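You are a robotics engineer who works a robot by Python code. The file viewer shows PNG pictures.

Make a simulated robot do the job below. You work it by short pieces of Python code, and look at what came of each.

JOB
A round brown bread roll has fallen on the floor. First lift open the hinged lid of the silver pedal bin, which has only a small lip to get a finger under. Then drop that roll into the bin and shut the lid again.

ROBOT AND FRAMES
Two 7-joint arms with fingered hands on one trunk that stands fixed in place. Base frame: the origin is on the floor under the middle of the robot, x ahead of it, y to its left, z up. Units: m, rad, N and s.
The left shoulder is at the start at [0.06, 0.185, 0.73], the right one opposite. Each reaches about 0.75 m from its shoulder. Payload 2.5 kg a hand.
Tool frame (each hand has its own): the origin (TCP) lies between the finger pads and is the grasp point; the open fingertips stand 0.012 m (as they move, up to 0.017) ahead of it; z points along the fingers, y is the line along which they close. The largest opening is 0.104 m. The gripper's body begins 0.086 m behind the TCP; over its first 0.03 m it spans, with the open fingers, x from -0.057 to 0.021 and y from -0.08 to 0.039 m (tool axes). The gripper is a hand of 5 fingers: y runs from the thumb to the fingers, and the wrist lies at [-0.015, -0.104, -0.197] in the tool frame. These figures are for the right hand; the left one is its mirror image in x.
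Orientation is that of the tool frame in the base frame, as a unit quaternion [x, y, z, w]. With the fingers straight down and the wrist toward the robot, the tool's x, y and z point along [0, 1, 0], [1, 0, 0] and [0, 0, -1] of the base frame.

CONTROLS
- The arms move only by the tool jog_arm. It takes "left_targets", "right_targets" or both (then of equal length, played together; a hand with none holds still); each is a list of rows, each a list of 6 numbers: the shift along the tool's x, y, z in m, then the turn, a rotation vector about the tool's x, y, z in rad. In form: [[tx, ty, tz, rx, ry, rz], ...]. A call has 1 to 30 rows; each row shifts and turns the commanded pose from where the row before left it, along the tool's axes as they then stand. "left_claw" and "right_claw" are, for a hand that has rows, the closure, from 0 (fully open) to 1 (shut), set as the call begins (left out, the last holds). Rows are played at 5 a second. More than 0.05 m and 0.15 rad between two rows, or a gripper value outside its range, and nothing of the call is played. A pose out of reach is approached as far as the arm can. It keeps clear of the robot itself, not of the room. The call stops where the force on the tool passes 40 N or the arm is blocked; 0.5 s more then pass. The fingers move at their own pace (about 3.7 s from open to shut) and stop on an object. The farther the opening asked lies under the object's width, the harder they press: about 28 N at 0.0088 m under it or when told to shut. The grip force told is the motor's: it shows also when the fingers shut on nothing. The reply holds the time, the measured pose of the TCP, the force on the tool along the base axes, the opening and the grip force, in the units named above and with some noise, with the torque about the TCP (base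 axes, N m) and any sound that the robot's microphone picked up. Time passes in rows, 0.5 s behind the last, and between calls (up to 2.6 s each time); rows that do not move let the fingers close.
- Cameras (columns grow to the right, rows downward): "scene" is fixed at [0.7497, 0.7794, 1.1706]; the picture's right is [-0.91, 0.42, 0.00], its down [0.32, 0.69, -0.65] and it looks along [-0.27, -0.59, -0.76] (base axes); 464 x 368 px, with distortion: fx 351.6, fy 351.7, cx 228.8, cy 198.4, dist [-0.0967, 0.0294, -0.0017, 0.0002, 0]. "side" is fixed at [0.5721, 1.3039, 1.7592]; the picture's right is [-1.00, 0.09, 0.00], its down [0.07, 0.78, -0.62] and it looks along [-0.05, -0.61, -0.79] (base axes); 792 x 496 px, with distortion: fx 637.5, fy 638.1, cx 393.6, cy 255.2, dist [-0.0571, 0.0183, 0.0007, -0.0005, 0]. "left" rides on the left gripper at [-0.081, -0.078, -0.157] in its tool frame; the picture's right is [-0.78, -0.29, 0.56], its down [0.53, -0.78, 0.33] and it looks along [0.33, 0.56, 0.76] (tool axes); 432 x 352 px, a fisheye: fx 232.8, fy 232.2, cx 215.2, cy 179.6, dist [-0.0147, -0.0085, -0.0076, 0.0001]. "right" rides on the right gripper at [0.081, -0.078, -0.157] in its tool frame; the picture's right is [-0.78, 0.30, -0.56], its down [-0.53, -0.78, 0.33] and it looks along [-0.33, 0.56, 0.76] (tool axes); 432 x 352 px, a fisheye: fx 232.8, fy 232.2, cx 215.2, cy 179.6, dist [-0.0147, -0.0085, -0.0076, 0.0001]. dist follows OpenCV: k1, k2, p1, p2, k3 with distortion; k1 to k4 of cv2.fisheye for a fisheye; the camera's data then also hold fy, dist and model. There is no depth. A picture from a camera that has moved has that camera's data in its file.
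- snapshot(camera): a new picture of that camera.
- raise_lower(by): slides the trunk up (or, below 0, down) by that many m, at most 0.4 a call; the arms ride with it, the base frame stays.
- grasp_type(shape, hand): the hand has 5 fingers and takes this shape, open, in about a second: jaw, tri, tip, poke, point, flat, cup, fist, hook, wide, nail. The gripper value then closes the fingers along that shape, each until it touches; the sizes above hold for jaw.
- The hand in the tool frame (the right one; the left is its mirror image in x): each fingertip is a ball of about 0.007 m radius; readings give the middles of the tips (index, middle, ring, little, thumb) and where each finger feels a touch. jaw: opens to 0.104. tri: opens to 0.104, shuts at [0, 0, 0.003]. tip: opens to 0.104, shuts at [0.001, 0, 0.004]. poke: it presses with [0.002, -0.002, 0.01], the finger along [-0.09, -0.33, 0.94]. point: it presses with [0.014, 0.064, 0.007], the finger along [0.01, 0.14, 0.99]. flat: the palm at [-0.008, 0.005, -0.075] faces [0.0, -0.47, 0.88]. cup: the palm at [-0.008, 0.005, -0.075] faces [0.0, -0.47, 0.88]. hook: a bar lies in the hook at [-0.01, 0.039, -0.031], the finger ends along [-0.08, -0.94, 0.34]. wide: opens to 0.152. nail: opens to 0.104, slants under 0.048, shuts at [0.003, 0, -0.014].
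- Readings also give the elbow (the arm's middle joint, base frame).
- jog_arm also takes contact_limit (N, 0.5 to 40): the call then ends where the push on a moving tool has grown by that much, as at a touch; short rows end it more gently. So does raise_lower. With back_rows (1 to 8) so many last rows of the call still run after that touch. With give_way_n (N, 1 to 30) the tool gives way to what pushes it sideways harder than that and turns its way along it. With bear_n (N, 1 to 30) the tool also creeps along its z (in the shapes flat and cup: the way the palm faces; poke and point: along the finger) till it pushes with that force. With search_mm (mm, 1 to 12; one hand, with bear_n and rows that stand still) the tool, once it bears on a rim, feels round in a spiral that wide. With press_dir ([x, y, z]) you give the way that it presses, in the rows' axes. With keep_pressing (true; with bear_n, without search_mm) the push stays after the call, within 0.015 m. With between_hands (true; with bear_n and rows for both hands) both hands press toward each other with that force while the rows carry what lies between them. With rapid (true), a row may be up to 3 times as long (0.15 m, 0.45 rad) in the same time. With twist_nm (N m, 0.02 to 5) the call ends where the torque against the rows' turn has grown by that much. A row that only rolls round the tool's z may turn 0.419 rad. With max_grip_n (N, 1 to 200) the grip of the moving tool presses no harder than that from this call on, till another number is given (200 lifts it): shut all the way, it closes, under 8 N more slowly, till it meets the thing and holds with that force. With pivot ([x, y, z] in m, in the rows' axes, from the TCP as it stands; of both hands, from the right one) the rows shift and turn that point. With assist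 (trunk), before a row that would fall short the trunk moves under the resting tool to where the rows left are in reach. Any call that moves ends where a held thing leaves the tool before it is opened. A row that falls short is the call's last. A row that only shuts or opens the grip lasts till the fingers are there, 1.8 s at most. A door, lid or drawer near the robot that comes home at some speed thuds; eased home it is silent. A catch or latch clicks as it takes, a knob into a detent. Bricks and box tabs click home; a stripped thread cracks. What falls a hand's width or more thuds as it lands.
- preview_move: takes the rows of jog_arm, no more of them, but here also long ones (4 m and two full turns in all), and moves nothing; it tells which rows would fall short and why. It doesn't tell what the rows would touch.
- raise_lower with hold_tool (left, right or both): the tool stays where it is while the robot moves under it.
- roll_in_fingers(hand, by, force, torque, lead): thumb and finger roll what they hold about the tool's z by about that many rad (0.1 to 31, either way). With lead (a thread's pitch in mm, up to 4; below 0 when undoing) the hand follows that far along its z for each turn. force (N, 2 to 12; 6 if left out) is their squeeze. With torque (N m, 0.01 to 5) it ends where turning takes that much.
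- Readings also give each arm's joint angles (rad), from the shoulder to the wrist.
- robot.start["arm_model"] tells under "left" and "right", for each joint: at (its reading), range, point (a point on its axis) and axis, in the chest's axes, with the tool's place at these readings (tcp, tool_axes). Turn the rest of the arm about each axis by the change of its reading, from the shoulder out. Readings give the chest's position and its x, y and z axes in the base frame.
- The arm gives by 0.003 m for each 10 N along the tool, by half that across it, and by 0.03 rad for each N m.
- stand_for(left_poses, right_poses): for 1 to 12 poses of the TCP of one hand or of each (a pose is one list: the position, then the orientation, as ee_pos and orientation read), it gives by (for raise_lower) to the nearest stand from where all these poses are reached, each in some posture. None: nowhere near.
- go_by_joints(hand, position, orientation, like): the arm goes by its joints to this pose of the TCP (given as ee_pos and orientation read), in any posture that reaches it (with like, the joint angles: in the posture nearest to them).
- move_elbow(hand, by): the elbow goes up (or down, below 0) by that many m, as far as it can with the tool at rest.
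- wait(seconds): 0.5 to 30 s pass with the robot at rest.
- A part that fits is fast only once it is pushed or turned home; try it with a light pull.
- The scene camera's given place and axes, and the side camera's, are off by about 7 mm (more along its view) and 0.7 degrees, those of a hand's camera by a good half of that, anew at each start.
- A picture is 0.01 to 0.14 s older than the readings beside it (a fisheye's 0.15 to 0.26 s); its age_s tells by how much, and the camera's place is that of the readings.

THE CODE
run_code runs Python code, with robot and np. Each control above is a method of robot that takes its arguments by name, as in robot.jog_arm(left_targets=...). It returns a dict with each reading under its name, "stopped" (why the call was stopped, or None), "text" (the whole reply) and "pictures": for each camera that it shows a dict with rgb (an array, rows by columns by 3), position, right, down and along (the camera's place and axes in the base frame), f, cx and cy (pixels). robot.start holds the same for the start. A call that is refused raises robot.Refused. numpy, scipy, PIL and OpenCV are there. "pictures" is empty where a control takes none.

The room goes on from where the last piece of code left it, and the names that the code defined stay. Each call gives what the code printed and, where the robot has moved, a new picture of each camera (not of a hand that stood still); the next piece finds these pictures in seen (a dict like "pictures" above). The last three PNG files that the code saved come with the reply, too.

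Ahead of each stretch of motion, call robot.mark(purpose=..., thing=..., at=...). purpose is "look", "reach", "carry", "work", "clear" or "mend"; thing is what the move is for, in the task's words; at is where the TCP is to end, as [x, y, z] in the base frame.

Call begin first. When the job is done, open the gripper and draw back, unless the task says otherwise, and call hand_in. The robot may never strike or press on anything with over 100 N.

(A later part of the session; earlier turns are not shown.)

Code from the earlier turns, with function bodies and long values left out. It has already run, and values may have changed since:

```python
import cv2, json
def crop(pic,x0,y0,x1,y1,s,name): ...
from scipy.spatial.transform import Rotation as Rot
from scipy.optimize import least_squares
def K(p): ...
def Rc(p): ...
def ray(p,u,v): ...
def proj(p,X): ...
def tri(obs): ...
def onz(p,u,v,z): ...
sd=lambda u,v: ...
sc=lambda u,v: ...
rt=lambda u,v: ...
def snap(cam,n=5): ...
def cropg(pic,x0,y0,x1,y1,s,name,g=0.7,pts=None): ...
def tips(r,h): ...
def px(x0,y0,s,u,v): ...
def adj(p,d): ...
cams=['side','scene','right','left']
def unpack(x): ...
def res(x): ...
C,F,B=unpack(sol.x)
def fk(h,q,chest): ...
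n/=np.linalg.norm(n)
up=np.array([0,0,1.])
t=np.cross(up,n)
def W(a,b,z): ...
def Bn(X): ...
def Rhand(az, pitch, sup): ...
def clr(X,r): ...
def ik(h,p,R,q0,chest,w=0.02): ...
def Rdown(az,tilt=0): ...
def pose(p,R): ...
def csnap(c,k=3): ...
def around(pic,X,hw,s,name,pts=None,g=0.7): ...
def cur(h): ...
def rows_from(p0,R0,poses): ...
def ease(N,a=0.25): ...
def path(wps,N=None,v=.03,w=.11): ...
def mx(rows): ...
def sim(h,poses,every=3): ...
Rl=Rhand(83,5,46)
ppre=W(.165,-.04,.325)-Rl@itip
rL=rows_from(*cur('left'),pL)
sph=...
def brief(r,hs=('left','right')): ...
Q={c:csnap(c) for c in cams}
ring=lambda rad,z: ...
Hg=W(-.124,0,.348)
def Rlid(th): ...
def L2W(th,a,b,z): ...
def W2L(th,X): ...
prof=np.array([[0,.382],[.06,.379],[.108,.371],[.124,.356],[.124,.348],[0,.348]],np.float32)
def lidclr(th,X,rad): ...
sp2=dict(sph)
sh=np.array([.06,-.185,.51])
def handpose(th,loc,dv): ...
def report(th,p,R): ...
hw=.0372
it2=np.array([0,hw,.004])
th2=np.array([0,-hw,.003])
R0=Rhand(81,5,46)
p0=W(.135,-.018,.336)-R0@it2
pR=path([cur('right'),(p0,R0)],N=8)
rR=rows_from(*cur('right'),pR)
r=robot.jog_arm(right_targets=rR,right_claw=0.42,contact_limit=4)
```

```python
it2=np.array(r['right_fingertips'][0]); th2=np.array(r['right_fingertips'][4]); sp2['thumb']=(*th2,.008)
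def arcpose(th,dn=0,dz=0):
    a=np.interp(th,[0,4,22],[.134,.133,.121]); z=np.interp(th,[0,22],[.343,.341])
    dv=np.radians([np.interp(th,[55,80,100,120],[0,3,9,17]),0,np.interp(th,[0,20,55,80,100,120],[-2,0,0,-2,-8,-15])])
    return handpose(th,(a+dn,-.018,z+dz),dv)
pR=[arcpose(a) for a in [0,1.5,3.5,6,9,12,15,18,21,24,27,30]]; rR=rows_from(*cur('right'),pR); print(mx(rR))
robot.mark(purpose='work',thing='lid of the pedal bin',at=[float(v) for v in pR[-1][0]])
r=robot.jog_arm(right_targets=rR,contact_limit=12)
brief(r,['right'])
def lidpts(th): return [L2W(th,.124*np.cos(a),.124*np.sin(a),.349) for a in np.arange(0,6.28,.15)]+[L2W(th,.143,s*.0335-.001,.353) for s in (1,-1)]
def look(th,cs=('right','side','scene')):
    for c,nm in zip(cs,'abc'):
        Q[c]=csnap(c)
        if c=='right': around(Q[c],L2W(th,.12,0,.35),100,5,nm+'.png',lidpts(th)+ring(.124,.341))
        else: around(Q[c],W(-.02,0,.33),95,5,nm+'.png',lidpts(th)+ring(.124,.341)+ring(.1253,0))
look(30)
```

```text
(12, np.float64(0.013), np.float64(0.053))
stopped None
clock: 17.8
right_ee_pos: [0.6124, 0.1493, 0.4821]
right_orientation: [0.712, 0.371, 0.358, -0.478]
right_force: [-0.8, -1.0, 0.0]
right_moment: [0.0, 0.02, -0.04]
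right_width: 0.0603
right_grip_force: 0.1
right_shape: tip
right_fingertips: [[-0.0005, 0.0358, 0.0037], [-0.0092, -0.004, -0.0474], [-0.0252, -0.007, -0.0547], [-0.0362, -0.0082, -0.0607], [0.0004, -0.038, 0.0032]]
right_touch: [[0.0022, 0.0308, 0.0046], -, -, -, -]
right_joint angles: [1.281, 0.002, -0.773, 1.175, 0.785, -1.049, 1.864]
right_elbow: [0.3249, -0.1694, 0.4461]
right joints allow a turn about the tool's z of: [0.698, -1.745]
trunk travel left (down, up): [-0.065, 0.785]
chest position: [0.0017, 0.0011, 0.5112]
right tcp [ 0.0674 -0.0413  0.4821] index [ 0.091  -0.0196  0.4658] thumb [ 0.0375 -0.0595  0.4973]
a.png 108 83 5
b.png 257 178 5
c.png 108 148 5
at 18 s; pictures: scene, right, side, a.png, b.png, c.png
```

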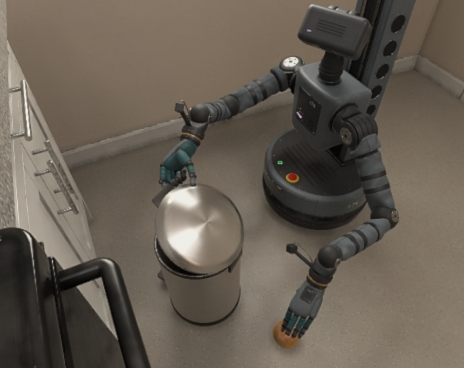

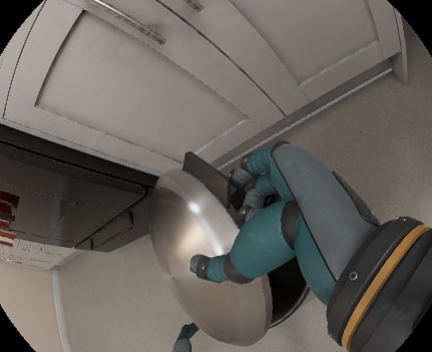

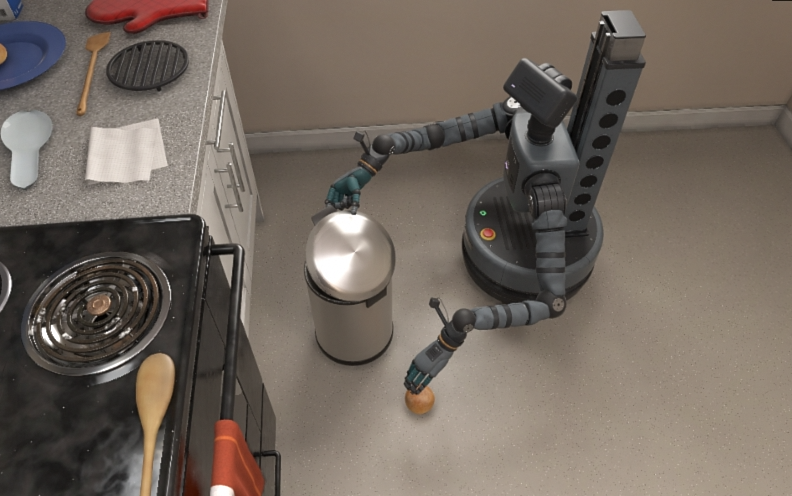

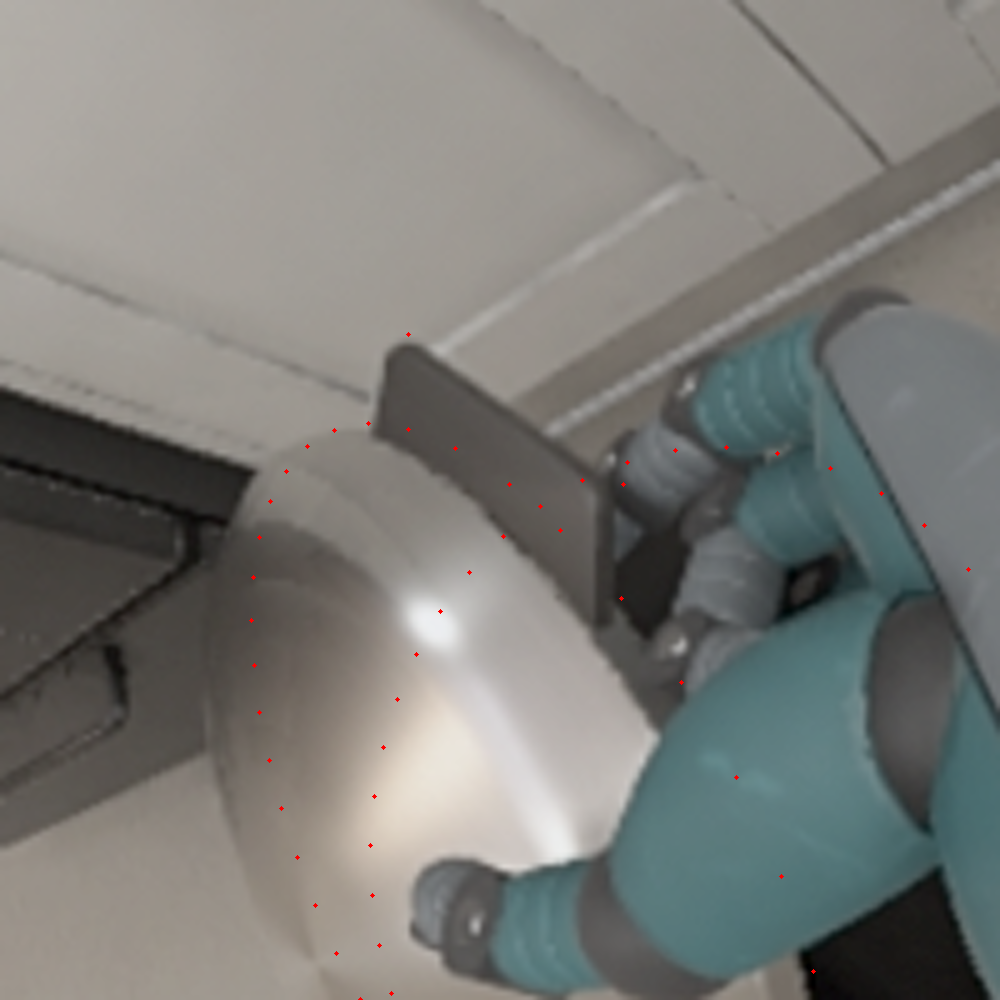

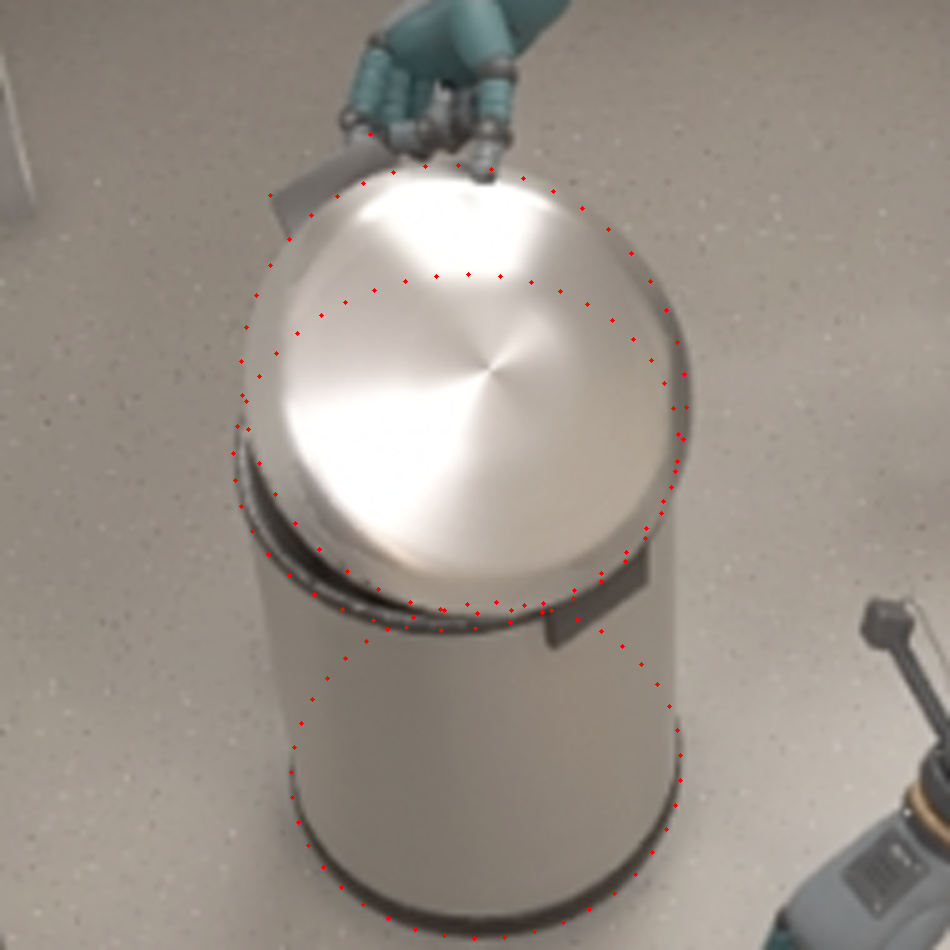

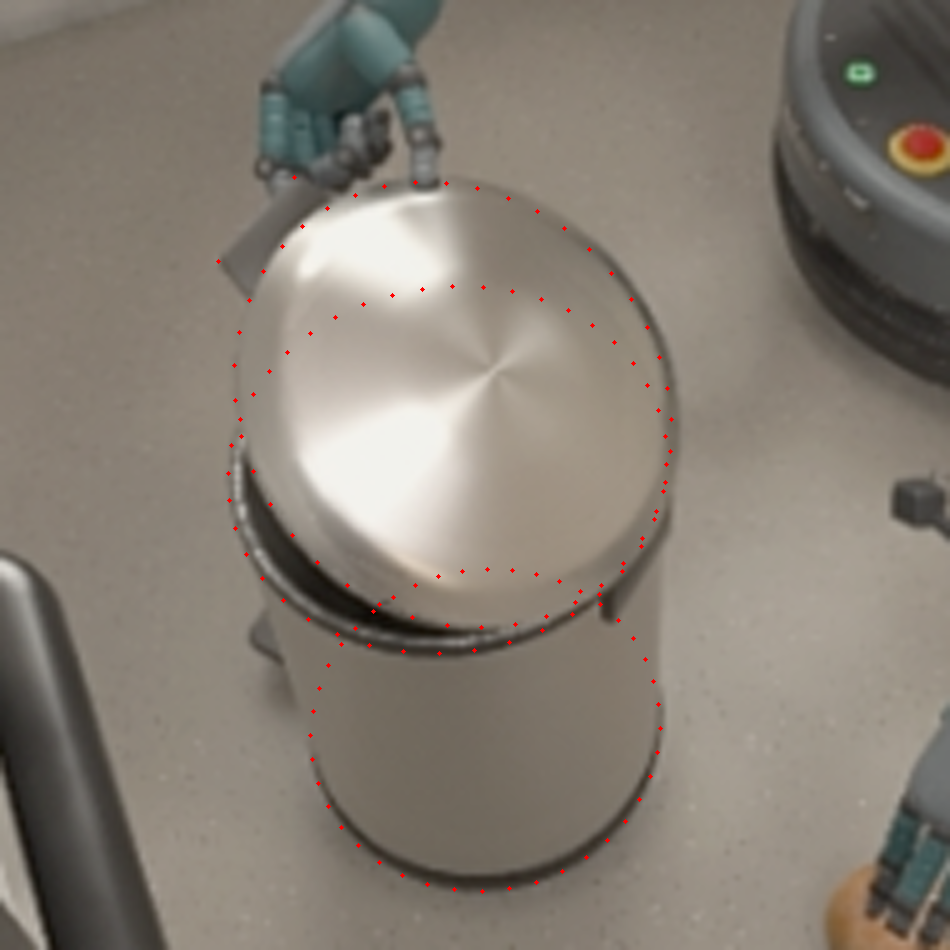

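```python
pR=[arcpose(a) for a in 30+52*ease(18)]; rR=rows_from(*cur('right'),pR); print(mx(rR))
pv=robot.preview_move(right_targets=rR)['text']; print(pv)
if pv.startswith('every row'):
    robot.mark(purpose='work',thing='lid of the pedal bin',at=[float(v) for v in pR[-1][0]])
    r=robot.jog_arm(right_targets=rR)
    brief(r,['right']); look(82)
```

```text
(18, np.float64(0.015), np.float64(0.066))
right hand would fall short: row 15, 16, 17 (row 15: the arm would meet the robot's body; short by 0.006 m and 0.035 rad; no clear posture reaches the last pose from here; it does with the tool turned by [0.157, 0.087, 0.192] rad about the base axes; with assist the robot looks for a place from which the rows are in reach)
right fingertips at the last pose, as now bent (base frame): [[0.54, 0.286, 0.589], [0.482, 0.258, 0.602], [0.477, 0.242, 0.596], [0.474, 0.231, 0.592], [0.473, 0.304, 0.562]]
at 18 s; pictures: scene, side
```

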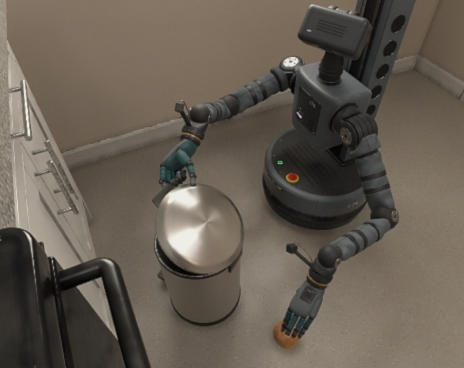

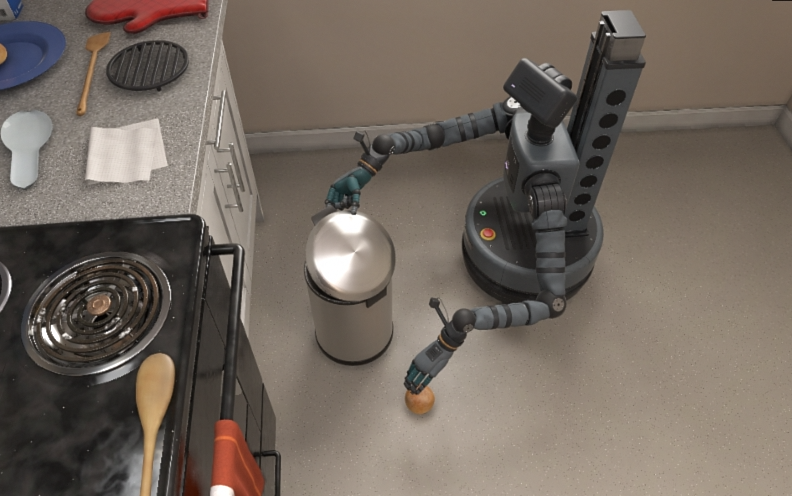

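```python
c=np.array(r['chest position']); q=np.array(r['right_joint angles'])
for i,(p,R) in enumerate(pR):
    q,e1,e2=ik('right',p,R,q,c)
    if i>10: print(i+1,q.round(2),round(e1,4),fk('right',q,c)[2][[3,5]].ravel())
def q2need(w):
    # largest possible joint-2 value (least adduction) for a wrist place
    d=w-sh; D=np.linalg.norm(d); a=.2705;b=.256
    al=np.arccos(np.clip((a*a+D*D-b*b)/(2*a*D),-1,1)); return -(np.arcsin(d[1]/D)-al)
print([round(q2need(p+R@[-.015,-.104,-.197]),3) for p,R in pR])
def hp(th,be,rad,z,dv):
    Rb=Rot.from_rotvec(up*np.radians(be+8.5)).as_matrix()
    R=Rlid(th)@Rb@Rot.from_rotvec(dv[0]*n+dv[1]*t+dv[2]*up).as_matrix()@Rl
    return L2W(th,rad*np.cos(np.radians(be)),rad*np.sin(np.radians(be)),z)-R@it2,R
for be in [-8.5,-30,-50,-70]:
  print('beta',be)
  for th in [80,90,100,110]:
    def f(dv):
        p,R=hp(th,be,.116,.341,dv); w=p+R@[-.015,-.104,-.197]; tb=W2L(th,p+R@th2)
        return np.r_[dv*.01,max(0,np.linalg.norm(w-sh)-.495)*3,max(0,-.30-q2need(w)),max(0,np.hypot(*tb[:2])-.114),[max(0,(.004 if k!='iPIP' else 0)-lidclr(th,p+R@v[:3],v[3]))*3 for k,v in sp2.items()]]
    s=least_squares(f,np.zeros(3)); p,R=hp(th,be,.116,.341,s.x); print(np.degrees(s.x).round(0),round(q2need(p+R@[-.015,-.104,-.197]),2),end=' '); report(th,p,R)
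```

```text
12 [ 1.67 -0.32 -1.02  1.06  0.52 -1.29  1.85] 0.0 [ 0.3084 -0.0857  0.5473  0.3759  0.1308  0.6656]
13 [ 1.7  -0.36 -1.05  1.03  0.5  -1.3   1.84] 0.0 [ 0.3027 -0.075   0.5541  0.3636  0.1461  0.6676]
14 [ 1.78 -0.38 -1.14  1.    0.56 -1.28  1.87] 0.0 [ 0.2962 -0.0682  0.5698  0.3513  0.1613  0.6683]
15 [ 1.93 -0.38 -1.36  0.97  0.76 -1.2   1.97] 0.0001 [ 0.2851 -0.067   0.602   0.3413  0.1736  0.668 ]
16 [ 2.07 -0.38 -1.56  0.98  0.94 -1.11  2.06] 0.0023 [ 0.2719 -0.0667  0.6293  0.3341  0.1787  0.666 ]
17 [ 2.08 -0.38 -1.57  1.    0.92 -1.11  2.07] 0.004 [ 0.2715 -0.0667  0.6301  0.3297  0.1802  0.6631]
18 [ 2.08 -0.38 -1.57  1.01  0.91 -1.11  2.07] 0.0047 [ 0.2715 -0.0667  0.63    0.328   0.1807  0.6619]
[np.float64(0.096), np.float64(0.087), np.float64(0.071), np.float64(0.047), np.float64(0.015), np.float64(-0.022), np.float64(-0.063), np.float64(-0.107), np.float64(-0.153), np.float64(-0.196), np.float64(-0.242), np.float64(-0.291), np.float64(-0.342), np.float64(-0.394), np.float64(-0.44), np.float64(-0.474), np.float64(-0.489), np.float64(-0.495)]
beta -8.5
[14.  3. -3.] -0.3 80 reach 0.462 thumb r 0.108 {'iPIP': 0.007, 'mPIP': 0.017, 'mDIP': 0.003, 'rDIP': 0.012, 'lDIP': 0.025, 'thumb': 0.007, 'th2': 0.02}
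[ 23.   6. -11.] -0.3 90 reach 0.451 thumb r 0.106 {'iPIP': 0.013, 'mPIP': 0.02, 'mDIP': 0.004, 'rDIP': 0.018, 'lDIP': 0.032, 'thumb': 0.0, 'th2': 0.012}
[ 68.  31. -19.] -0.57 100 reach 0.530 thumb r 0.116 {'iPIP': 0.033, 'mPIP': 0.033, 'mDIP': 0.033, 'rDIP': 0.044, 'lDIP': 0.056, 'thumb': -0.001, 'th2': 0.041}
[ 68.  53. -19.] -0.63 110 reach 0.539 thumb r 0.129 {'iPIP': 0.036, 'mPIP': 0.031, 'mDIP': 0.03, 'rDIP': 0.037, 'lDIP': 0.045, 'thumb': -0.001, 'th2': 0.041}
beta -30
[6. 3. 1.] -0.3 80 reach 0.412 thumb r 0.109 {'iPIP': 0.022, 'mPIP': 0.016, 'mDIP': 0.005, 'rDIP': 0.01, 'lDIP': 0.022, 'thumb': 0.013, 'th2': 0.027}
[15.  5.  1.] -0.3 90 reach 0.408 thumb r 0.114 {'iPIP': 0.023, 'mPIP': 0.019, 'mDIP': 0.006, 'rDIP': 0.014, 'lDIP': 0.028, 'thumb': 0.008, 'th2': 0.024}
[23.  7. -2.] -0.3 100 reach 0.409 thumb r 0.115 {'iPIP': 0.024, 'mPIP': 0.021, 'mDIP': 0.008, 'rDIP': 0.02, 'lDIP': 0.034, 'thumb': 0.003, 'th2': 0.021}
[32.  8. -9.] -0.3 110 reach 0.415 thumb r 0.113 {'iPIP': 0.024, 'mPIP': 0.024, 'mDIP': 0.011, 'rDIP': 0.026, 'lDIP': 0.041, 'thumb': -0.004, 'th2': 0.016}
beta -50
[8. 4. 3.] -0.3 80 reach 0.396 thumb r 0.111 {'iPIP': 0.022, 'mPIP': 0.017, 'mDIP': 0.006, 'rDIP': 0.012, 'lDIP': 0.024, 'thumb': 0.012, 'th2': 0.027}
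[13.  5.  2.] -0.3 90 reach 0.396 thumb r 0.114 {'iPIP': 0.023, 'mPIP': 0.018, 'mDIP': 0.006, 'rDIP': 0.014, 'lDIP': 0.027, 'thumb': 0.01, 'th2': 0.026}
[17.  6. -1.] -0.3 100 reach 0.400 thumb r 0.114 {'iPIP': 0.023, 'mPIP': 0.019, 'mDIP': 0.006, 'rDIP': 0.016, 'lDIP': 0.029, 'thumb': 0.006, 'th2': 0.022}
[21.  7. -3.] -0.3 110 reach 0.405 thumb r 0.114 {'iPIP': 0.023, 'mPIP': 0.021, 'mDIP': 0.007, 'rDIP': 0.018, 'lDIP': 0.032, 'thumb': 0.003, 'th2': 0.02}
beta -70
[17.  1.  3.] -0.3 80 reach 0.438 thumb r 0.114 {'iPIP': 0.023, 'mPIP': 0.019, 'mDIP': 0.007, 'rDIP': 0.017, 'lDIP': 0.031, 'thumb': 0.005, 'th2': 0.024}
[17.  2.  2.] -0.3 90 reach 0.440 thumb r 0.114 {'iPIP': 0.023, 'mPIP': 0.019, 'mDIP': 0.007, 'rDIP': 0.017, 'lDIP': 0.031, 'thumb': 0.005, 'th2': 0.024}
[17.  3.  2.] -0.3 100 reach 0.441 thumb r 0.114 {'iPIP': 0.023, 'mPIP': 0.019, 'mDIP': 0.007, 'rDIP': 0.017, 'lDIP': 0.031, 'thumb': 0.005, 'th2': 0.023}
[18.  3.  1.] -0.3 110 reach 0.441 thumb r 0.114 {'iPIP': 0.023, 'mPIP': 0.019, 'mDIP': 0.007, 'rDIP': 0.017, 'lDIP': 0.031, 'thumb': 0.005, 'th2': 0.023}
at 18 s; pictures: none, as the robot has not moved
```

```python
from scipy.interpolate import PchipInterpolator as Pc
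kn=[30,40,60,80,90,100,110,120]
fbe=Pc(kn,[-8.5,-11,-24,-37,-40,-42,-45,-50]); frad=Pc(kn,[.1223,.118,.115,.115,.115,.115,.115,.115])
fdv=Pc(kn,np.array([[0,0,0],[0,0,0],[2,1,-1],[6,3,-1],[12,4,-1],[17,6,-2],[21,7,-4],[24,8,-5]]))
def arc2(th,dz=0,dr=0):
    if th<=30: return arcpose(th,dr,dz)
    return hp(th,float(fbe(th)),float(frad(th))+dr,.341+dz,np.radians(fdv(th)))
pp=[arc2(a) for a in np.arange(33,115,3)]
for a in [40,60,80,90,100,110]:
    p,R=arc2(a); print(round(q2need(p+R@[-.015,-.104,-.197]),2),end=' '); report(a,p,R)
sim('right',pp)
print(robot.preview_move(right_targets=rows_from(*cur('right'),pp))['text'])
```

```text
0.04 40 reach 0.450 thumb r 0.104 {'iPIP': 0.005, 'mPIP': 0.015, 'mDIP': 0.005, 'rDIP': 0.008, 'lDIP': 0.018, 'thumb': 0.016, 'th2': 0.03}
-0.13 60 reach 0.413 thumb r 0.102 {'iPIP': 0.02, 'mPIP': 0.013, 'mDIP': 0.001, 'rDIP': 0.005, 'lDIP': 0.016, 'thumb': 0.015, 'th2': 0.027}
-0.32 80 reach 0.404 thumb r 0.106 {'iPIP': 0.02, 'mPIP': 0.015, 'mDIP': 0.002, 'rDIP': 0.007, 'lDIP': 0.019, 'thumb': 0.013, 'th2': 0.025}
-0.33 90 reach 0.401 thumb r 0.109 {'iPIP': 0.021, 'mPIP': 0.017, 'mDIP': 0.003, 'rDIP': 0.011, 'lDIP': 0.024, 'thumb': 0.009, 'th2': 0.022}
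-0.33 100 reach 0.401 thumb r 0.112 {'iPIP': 0.022, 'mPIP': 0.019, 'mDIP': 0.004, 'rDIP': 0.014, 'lDIP': 0.028, 'thumb': 0.006, 'th2': 0.021}
-0.33 110 reach 0.406 thumb r 0.112 {'iPIP': 0.022, 'mPIP': 0.02, 'mDIP': 0.005, 'rDIP': 0.017, 'lDIP': 0.031, 'thumb': 0.003, 'th2': 0.019}
0 [ 1.3  -0.02 -0.8   1.18  0.74 -1.06  1.87] 0.0 tcp [ 0.058 -0.041  0.49 ] wr [ 0.11 -0.24  0.58] el [ 0.15 -0.46  0.45]
3 [ 1.36 -0.06 -0.88  1.27  0.58 -1.16  1.98] 0.0 tcp [ 0.03  -0.046  0.513] wr [ 0.06 -0.25  0.6 ] el [ 0.14 -0.45  0.47]
6 [ 1.38 -0.11 -0.98  1.4   0.36 -1.25  2.12] 0.0 tcp [-0.002 -0.055  0.53 ] wr [-0.   -0.27  0.6 ] el [ 0.13 -0.45  0.47]
9 [ 1.38 -0.16 -1.09  1.49  0.14 -1.34  2.22] 0.0 tcp [-0.036 -0.066  0.54 ] wr [-0.05 -0.28  0.59] el [ 0.12 -0.44  0.47]
12 [ 1.39 -0.22 -1.22  1.53 -0.06 -1.39  2.28] 0.0 tcp [-0.069 -0.076  0.544] wr [-0.1  -0.3   0.56] el [ 0.1  -0.43  0.47]
15 [ 1.39 -0.26 -1.36  1.54 -0.22 -1.41  2.31] 0.0 tcp [-0.102 -0.084  0.542] wr [-0.13 -0.31  0.53] el [ 0.09 -0.43  0.47]
18 [ 1.42 -0.27 -1.46  1.56 -0.31 -1.35  2.29] 0.0 tcp [-0.131 -0.09   0.538] wr [-0.14 -0.31  0.51] el [ 0.09 -0.43  0.48]
21 [ 1.46 -0.26 -1.55  1.56 -0.35 -1.25  2.25] 0.0 tcp [-0.158 -0.094  0.531] wr [-0.14 -0.31  0.49] el [ 0.09 -0.43  0.48]
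24 [ 1.49 -0.26 -1.64  1.55 -0.43 -1.16  2.23] 0.0 tcp [-0.183 -0.097  0.52 ] wr [-0.14 -0.31  0.48] el [ 0.09 -0.43  0.49]
27 [ 1.52 -0.27 -1.73  1.52 -0.53 -1.06  2.23] 0.0 tcp [-0.205 -0.1    0.503] wr [-0.14 -0.31  0.46] el [ 0.09 -0.43  0.5 ]
every row is in reach
right fingertips at the last pose, as now bent (base frame): [[0.418, 0.341, 0.533], [0.385, 0.291, 0.508], [0.392, 0.275, 0.503], [0.397, 0.264, 0.501], [0.391, 0.334, 0.465]]
at 18 s; pictures: scene, side
```

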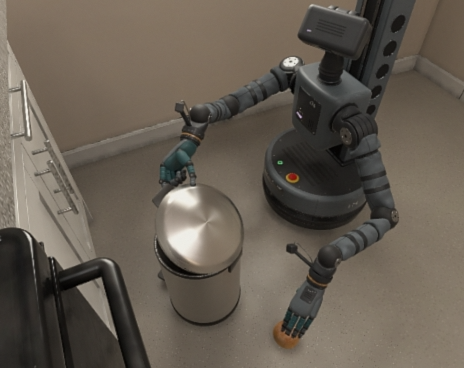

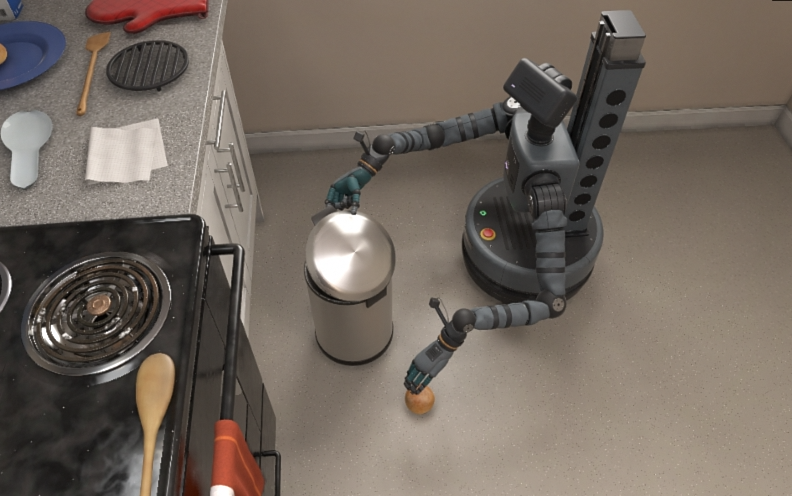

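```python
fdv=Pc(kn,np.array([[0,0,0],[1,1,3],[3,2,6],[8,3,3],[13,4,1],[17,6,-2],[21,7,-4],[24,8,-5]]))
frad=Pc(kn,[.1223,.119,.116,.116,.116,.115,.115,.115])
for a in [40,50,60,70,80,90]:
    p,R=arc2(a); print(round(q2need(p+R@[-.015,-.104,-.197]),2),end=' '); report(a,p,R)
pR=[arc2(a) for a in 30+48*ease(20,.2)]; rR=rows_from(*cur('right'),pR); print(mx(rR))
pv=robot.preview_move(right_targets=rR)['text']; print(pv)
if pv.startswith('every row'):
    robot.mark(purpose='work',thing='lid of the pedal bin',at=[float(v) for v in pR[-1][0]])
    r=robot.jog_arm(right_targets=rR)
    brief(r,['right']); look(78)
```

```text
0.05 40 reach 0.455 thumb r 0.109 {'iPIP': 0.006, 'mPIP': 0.015, 'mDIP': 0.008, 'rDIP': 0.012, 'lDIP': 0.022, 'thumb': 0.016, 'th2': 0.032}
0.0 50 reach 0.436 thumb r 0.109 {'iPIP': 0.015, 'mPIP': 0.016, 'mDIP': 0.007, 'rDIP': 0.012, 'lDIP': 0.022, 'thumb': 0.016, 'th2': 0.032}
-0.08 60 reach 0.417 thumb r 0.110 {'iPIP': 0.022, 'mPIP': 0.016, 'mDIP': 0.007, 'rDIP': 0.012, 'lDIP': 0.023, 'thumb': 0.016, 'th2': 0.032}
-0.18 70 reach 0.402 thumb r 0.111 {'iPIP': 0.022, 'mPIP': 0.016, 'mDIP': 0.007, 'rDIP': 0.012, 'lDIP': 0.023, 'thumb': 0.014, 'th2': 0.03}
-0.28 80 reach 0.397 thumb r 0.111 {'iPIP': 0.022, 'mPIP': 0.017, 'mDIP': 0.006, 'rDIP': 0.012, 'lDIP': 0.024, 'thumb': 0.012, 'th2': 0.027}
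-0.31 90 reach 0.397 thumb r 0.113 {'iPIP': 0.022, 'mPIP': 0.018, 'mDIP': 0.005, 'rDIP': 0.013, 'lDIP': 0.027, 'thumb': 0.009, 'th2': 0.024}
(20, np.float64(0.012), np.float64(0.071))
every row is in reach
right fingertips at the last pose, as now bent (base frame): [[0.506, 0.247, 0.558], [0.448, 0.219, 0.548], [0.445, 0.205, 0.536], [0.444, 0.195, 0.529], [0.447, 0.274, 0.523]]
stopped None
clock: 22.1
right_ee_pos: [0.4764, 0.2582, 0.5432]
right_orientation: [0.604, 0.546, 0.569, -0.118]
right_force: [-0.5, -0.1, -0.3]
right_moment: [0.01, 0.0, 0.0]
right_width: 0.0615
right_grip_force: 0.0
right_shape: tip
right_fingertips: [[-0.001, 0.0373, 0.0043], [-0.0092, -0.004, -0.0474], [-0.0252, -0.007, -0.0547], [-0.0362, -0.0082, -0.0607], [0.0004, -0.038, 0.0032]]
right_joint angles: [1.71, -0.185, -1.555, 1.599, 0.103, -1.391, 2.546]
right_elbow: [0.3218, -0.116, 0.5475]
right joints allow a turn about the tool's z of: [0.698, -1.92]
trunk travel left (down, up): [-0.065, 0.785]
chest position: [0.0014, 0.0013, 0.5106]
right tcp [-0.1008 -0.0867  0.5432] index [-0.0727 -0.0673  0.5588] thumb [-0.1313 -0.0996  0.5243]
a.png 88 60 5
b.png 257 178 5
c.png 108 148 5
at 22 s; pictures: scene, right, side, a.png, b.png, c.png
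```

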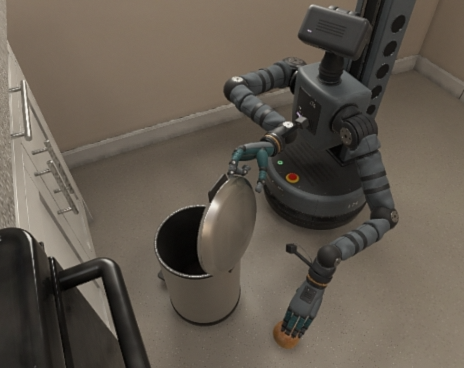

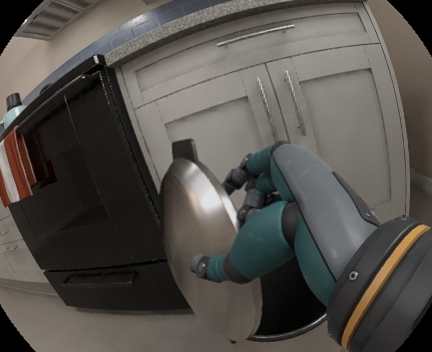

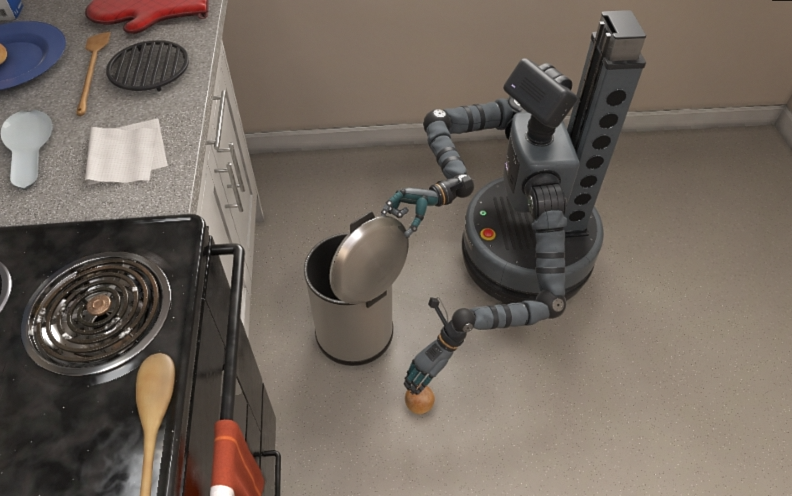

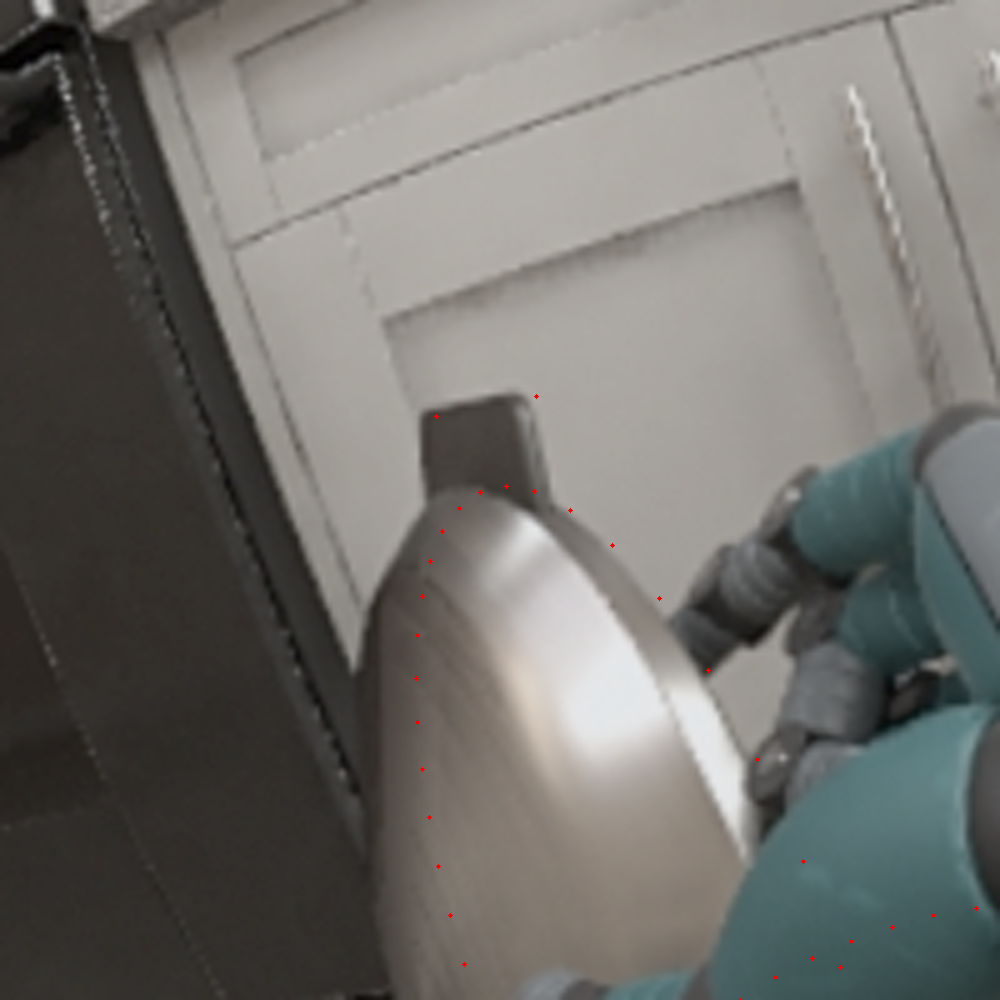

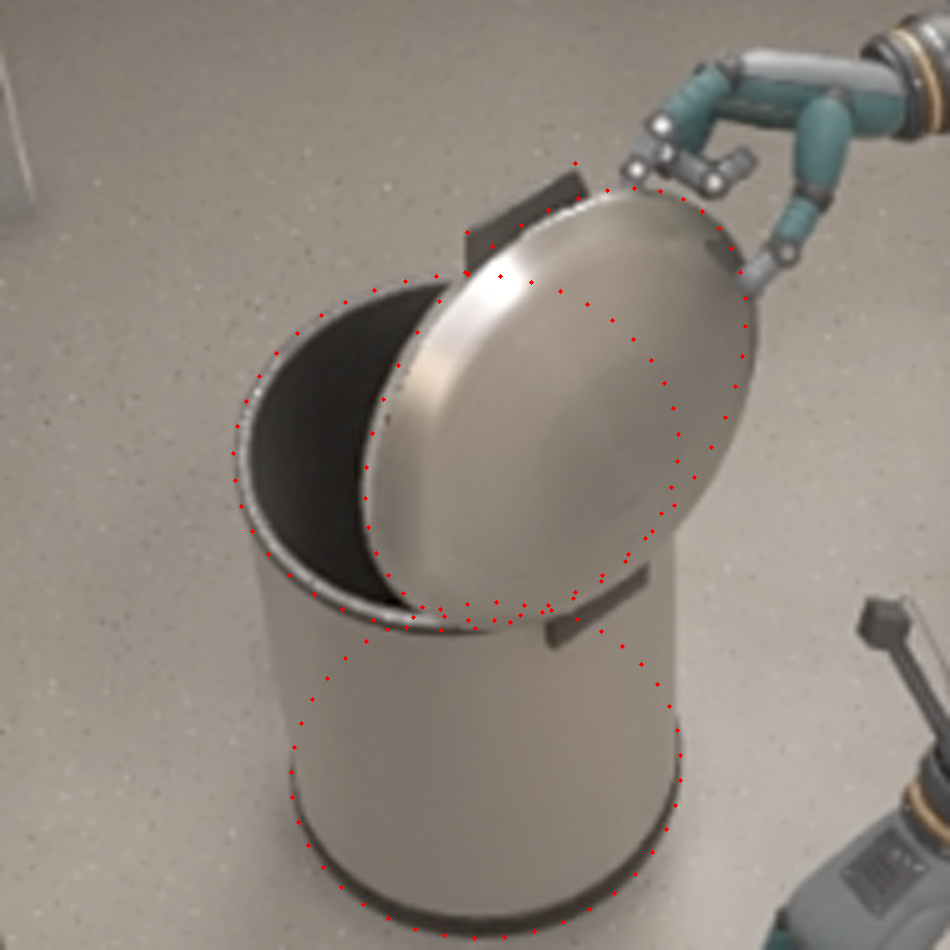

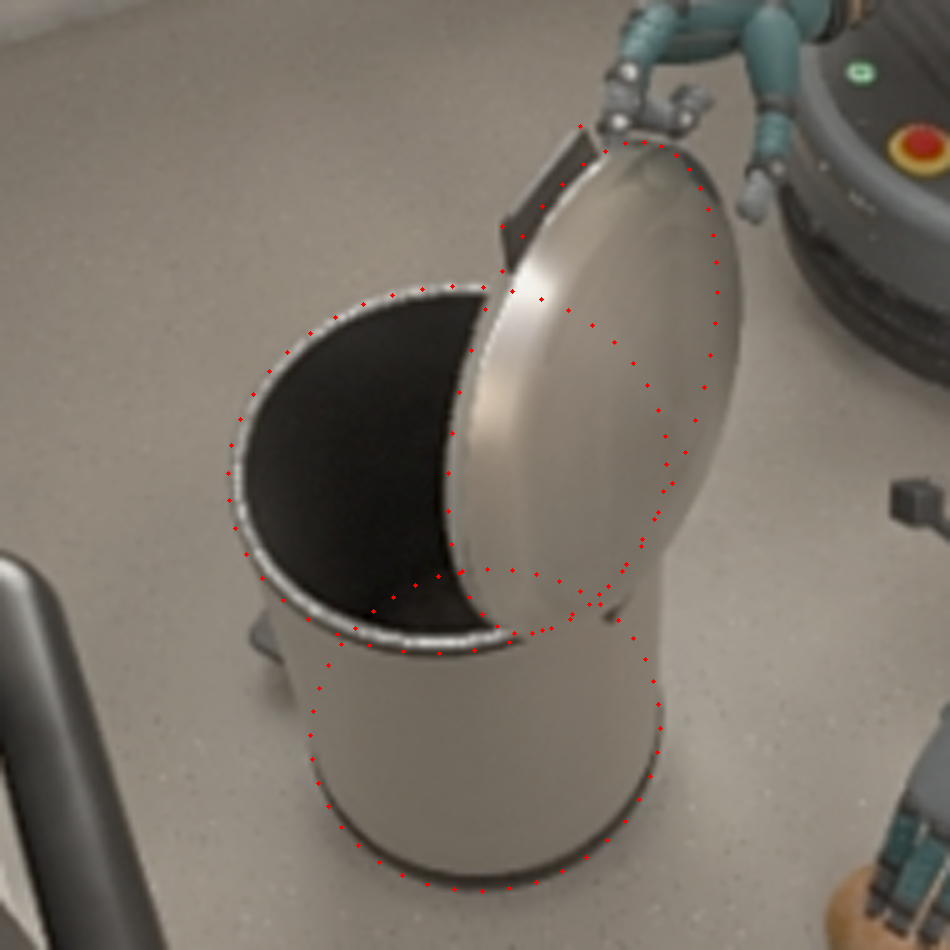

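```python
pR=[arc2(a) for a in np.linspace(78,92,7)[1:]]; rR=rows_from(*cur('right'),pR)
robot.mark(purpose='work',thing='lid of the pedal bin',at=[float(v) for v in pR[-1][0]])
r=robot.jog_arm(right_targets=rR,contact_limit=3)
brief(r,['right']); look(92)
```

```text
stopped None
clock: 24.5
right_ee_pos: [0.4417, 0.289, 0.5338]
right_orientation: [0.505, 0.624, 0.596, -0.028]
right_force: [-0.2, -0.7, 1.1]
right_moment: [0.0, 0.0, 0.0]
right_width: 0.0612
right_grip_force: 0.0
right_shape: tip
right_fingertips: [[-0.001, 0.0373, 0.0043], [-0.0092, -0.004, -0.0474], [-0.0252, -0.007, -0.0547], [-0.0362, -0.0082, -0.0607], [0.0004, -0.038, 0.0032]]
right_joint angles: [1.62, -0.241, -1.616, 1.604, -0.178, -1.342, 2.391]
right_elbow: [0.3181, -0.0991, 0.5215]
right joints allow a turn about the tool's z of: [0.349, -2.269]
trunk travel left (down, up): [-0.065, 0.785]
chest position: [0.0013, 0.0014, 0.5111]
right tcp [-0.1462 -0.0965  0.5338] index [-0.1254 -0.0774  0.5586] thumb [-0.169 -0.109  0.506]
a.png 92 62 5
b.png 257 178 5
c.png 108 148 5
at 24 s; pictures: scene, right, side, a.png, b.png, c.png
```

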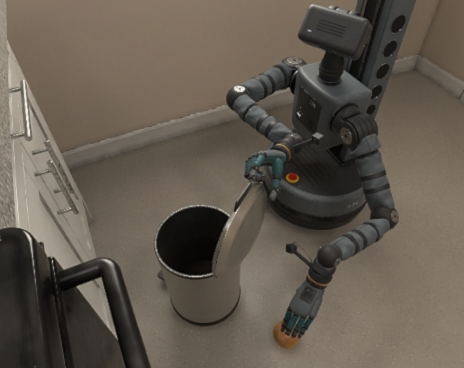

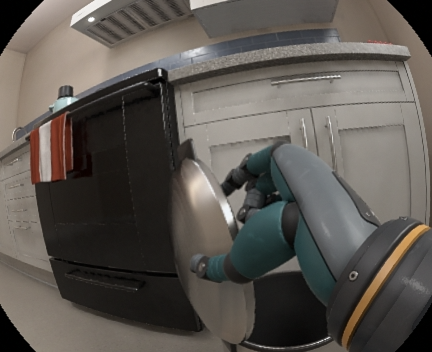

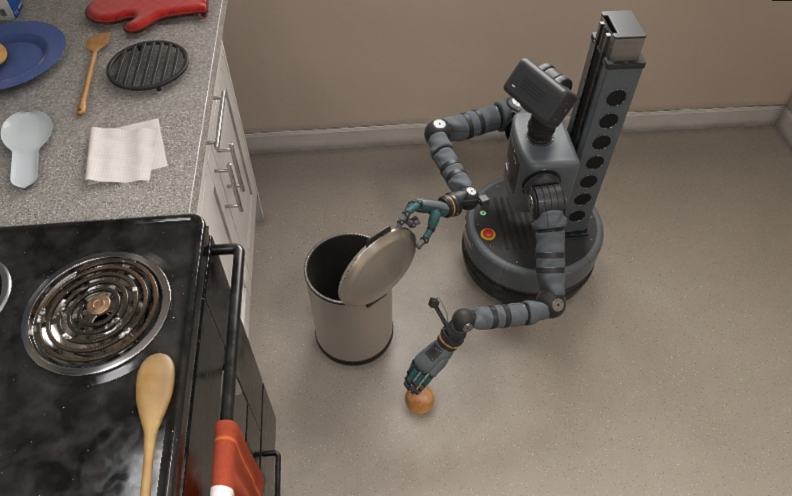

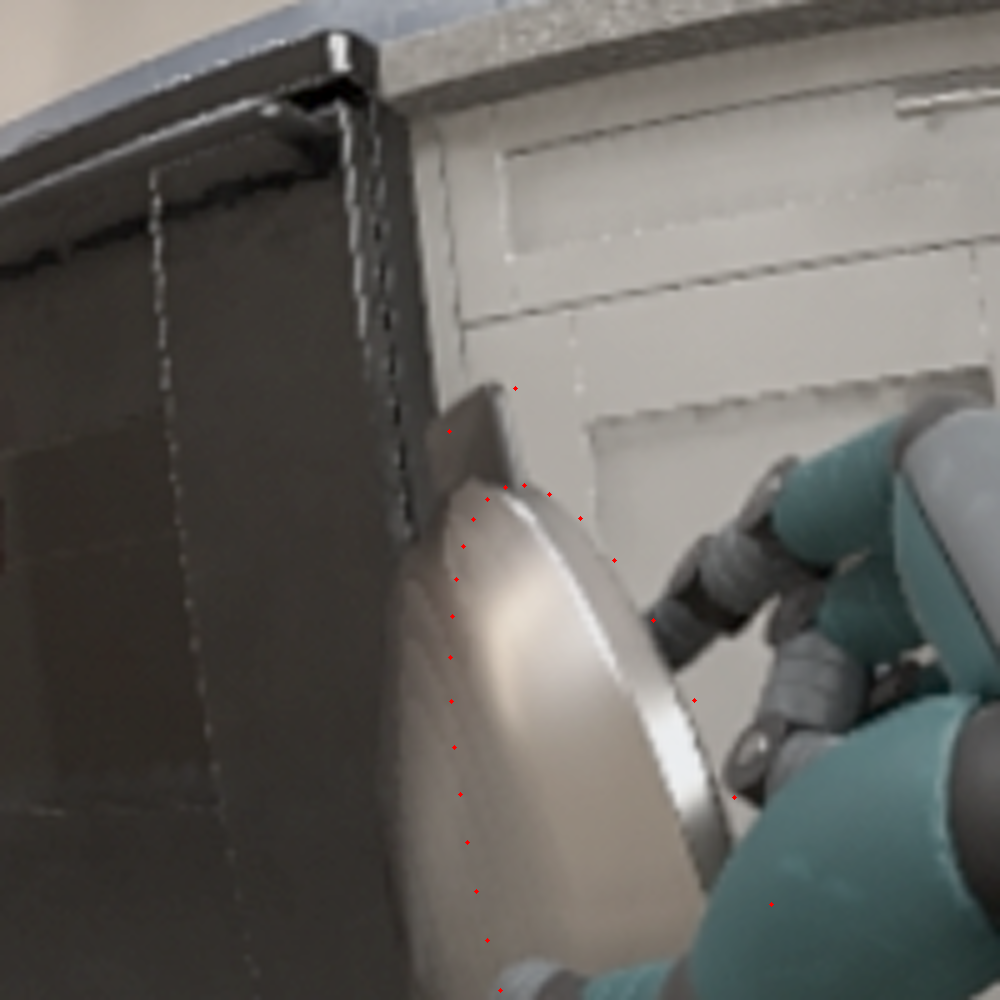

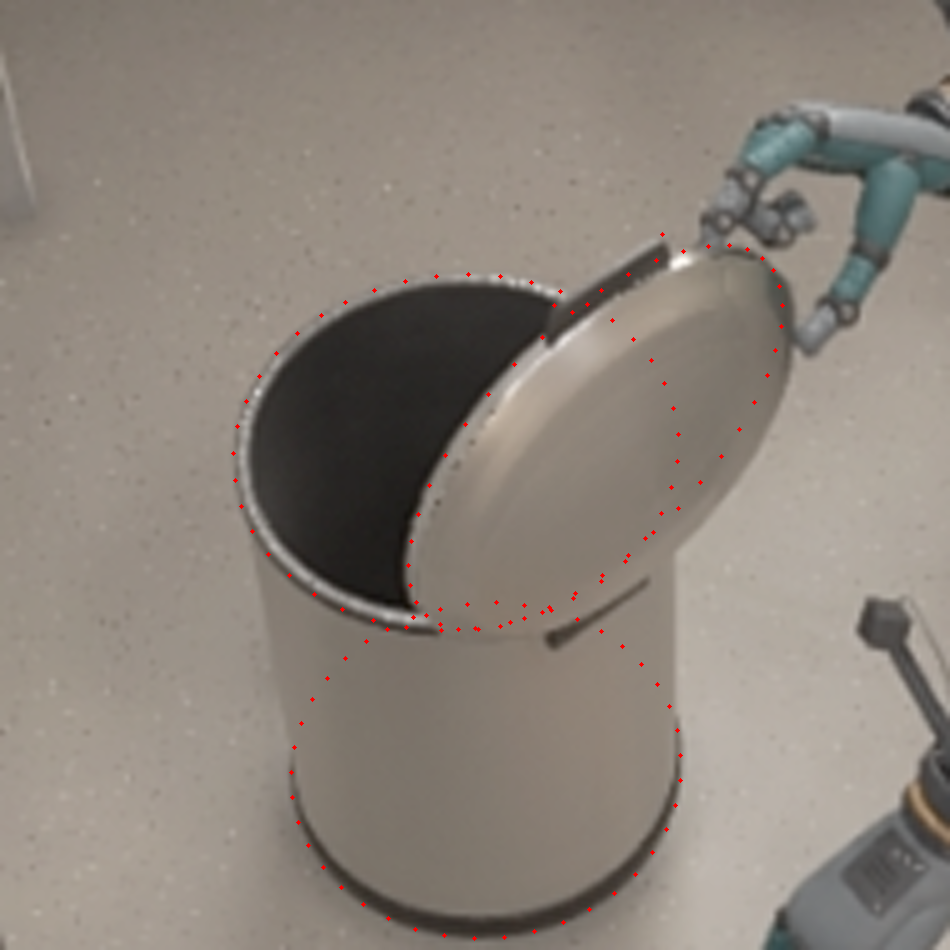

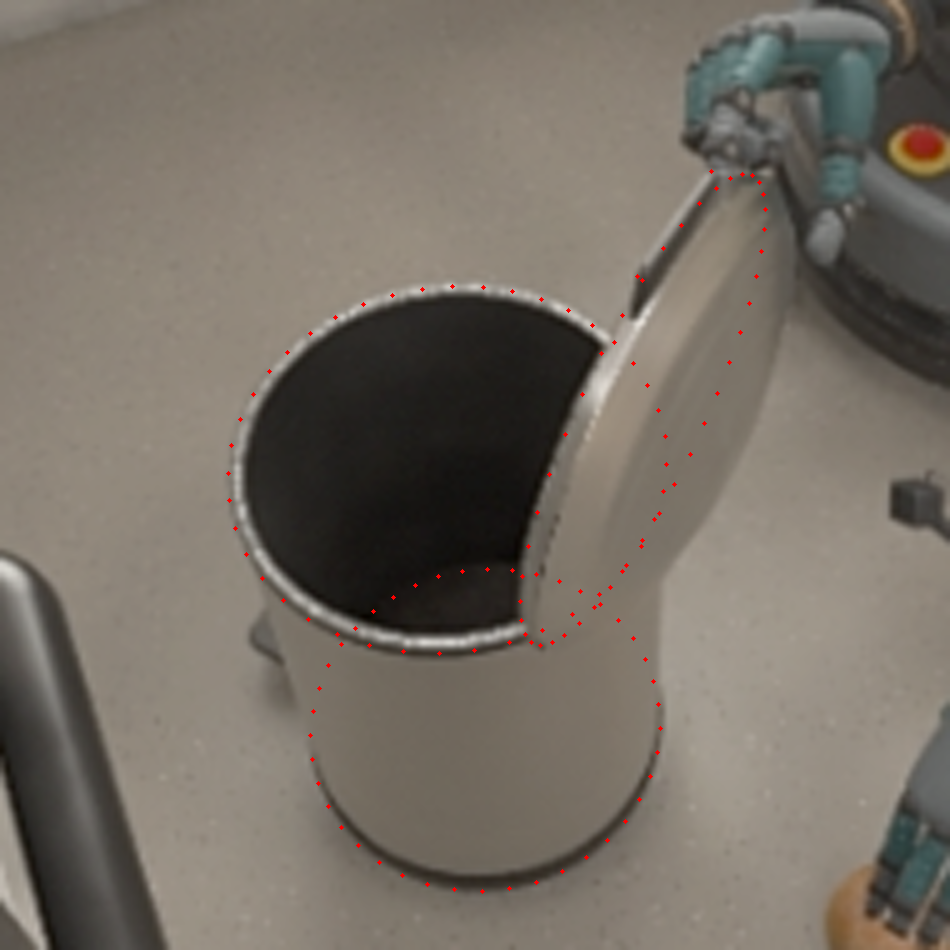

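```python
robot.mark(purpose='clear',thing='lid of the pedal bin',at=r['right_ee_pos'])
r=robot.jog_arm(right_targets=[[0]*6],right_claw=0.1)
brief(r,['right']); look(93,('right','scene'))
```

```text
stopped None
clock: 25.2
right_ee_pos: [0.4418, 0.2889, 0.5342]
right_orientation: [0.505, 0.624, 0.596, -0.028]
right_force: [0.4, -0.6, 0.0]
right_mean force: [-0.06, -0.18, -0.1]
right_moment: [0.01, -0.05, -0.01]
right_width: 0.0942
right_grip_force: 0.2
right_shape: tip
right_fingertips: [[0.0001, 0.0546, 0.0041], [-0.0092, -0.004, -0.0474], [-0.0252, -0.007, -0.0547], [-0.0362, -0.0082, -0.0607], [0.0007, -0.0548, 0.0021]]
right_joint angles: [1.62, -0.241, -1.616, 1.604, -0.176, -1.342, 2.391]
right_elbow: [0.3181, -0.0991, 0.5215]
right joints allow a turn about the tool's z of: [0.349, -2.269]
trunk travel left (down, up): [-0.065, 0.785]
chest position: [0.0013, 0.0014, 0.5111]
right tcp [-0.146  -0.0964  0.5342] index [-0.1162 -0.0706  0.5721] thumb [-0.1784 -0.1168  0.4948]
a.png 88 63 5
b.png 108 148 5
at 25 s; pictures: scene, right, side, a.png, b.png
```

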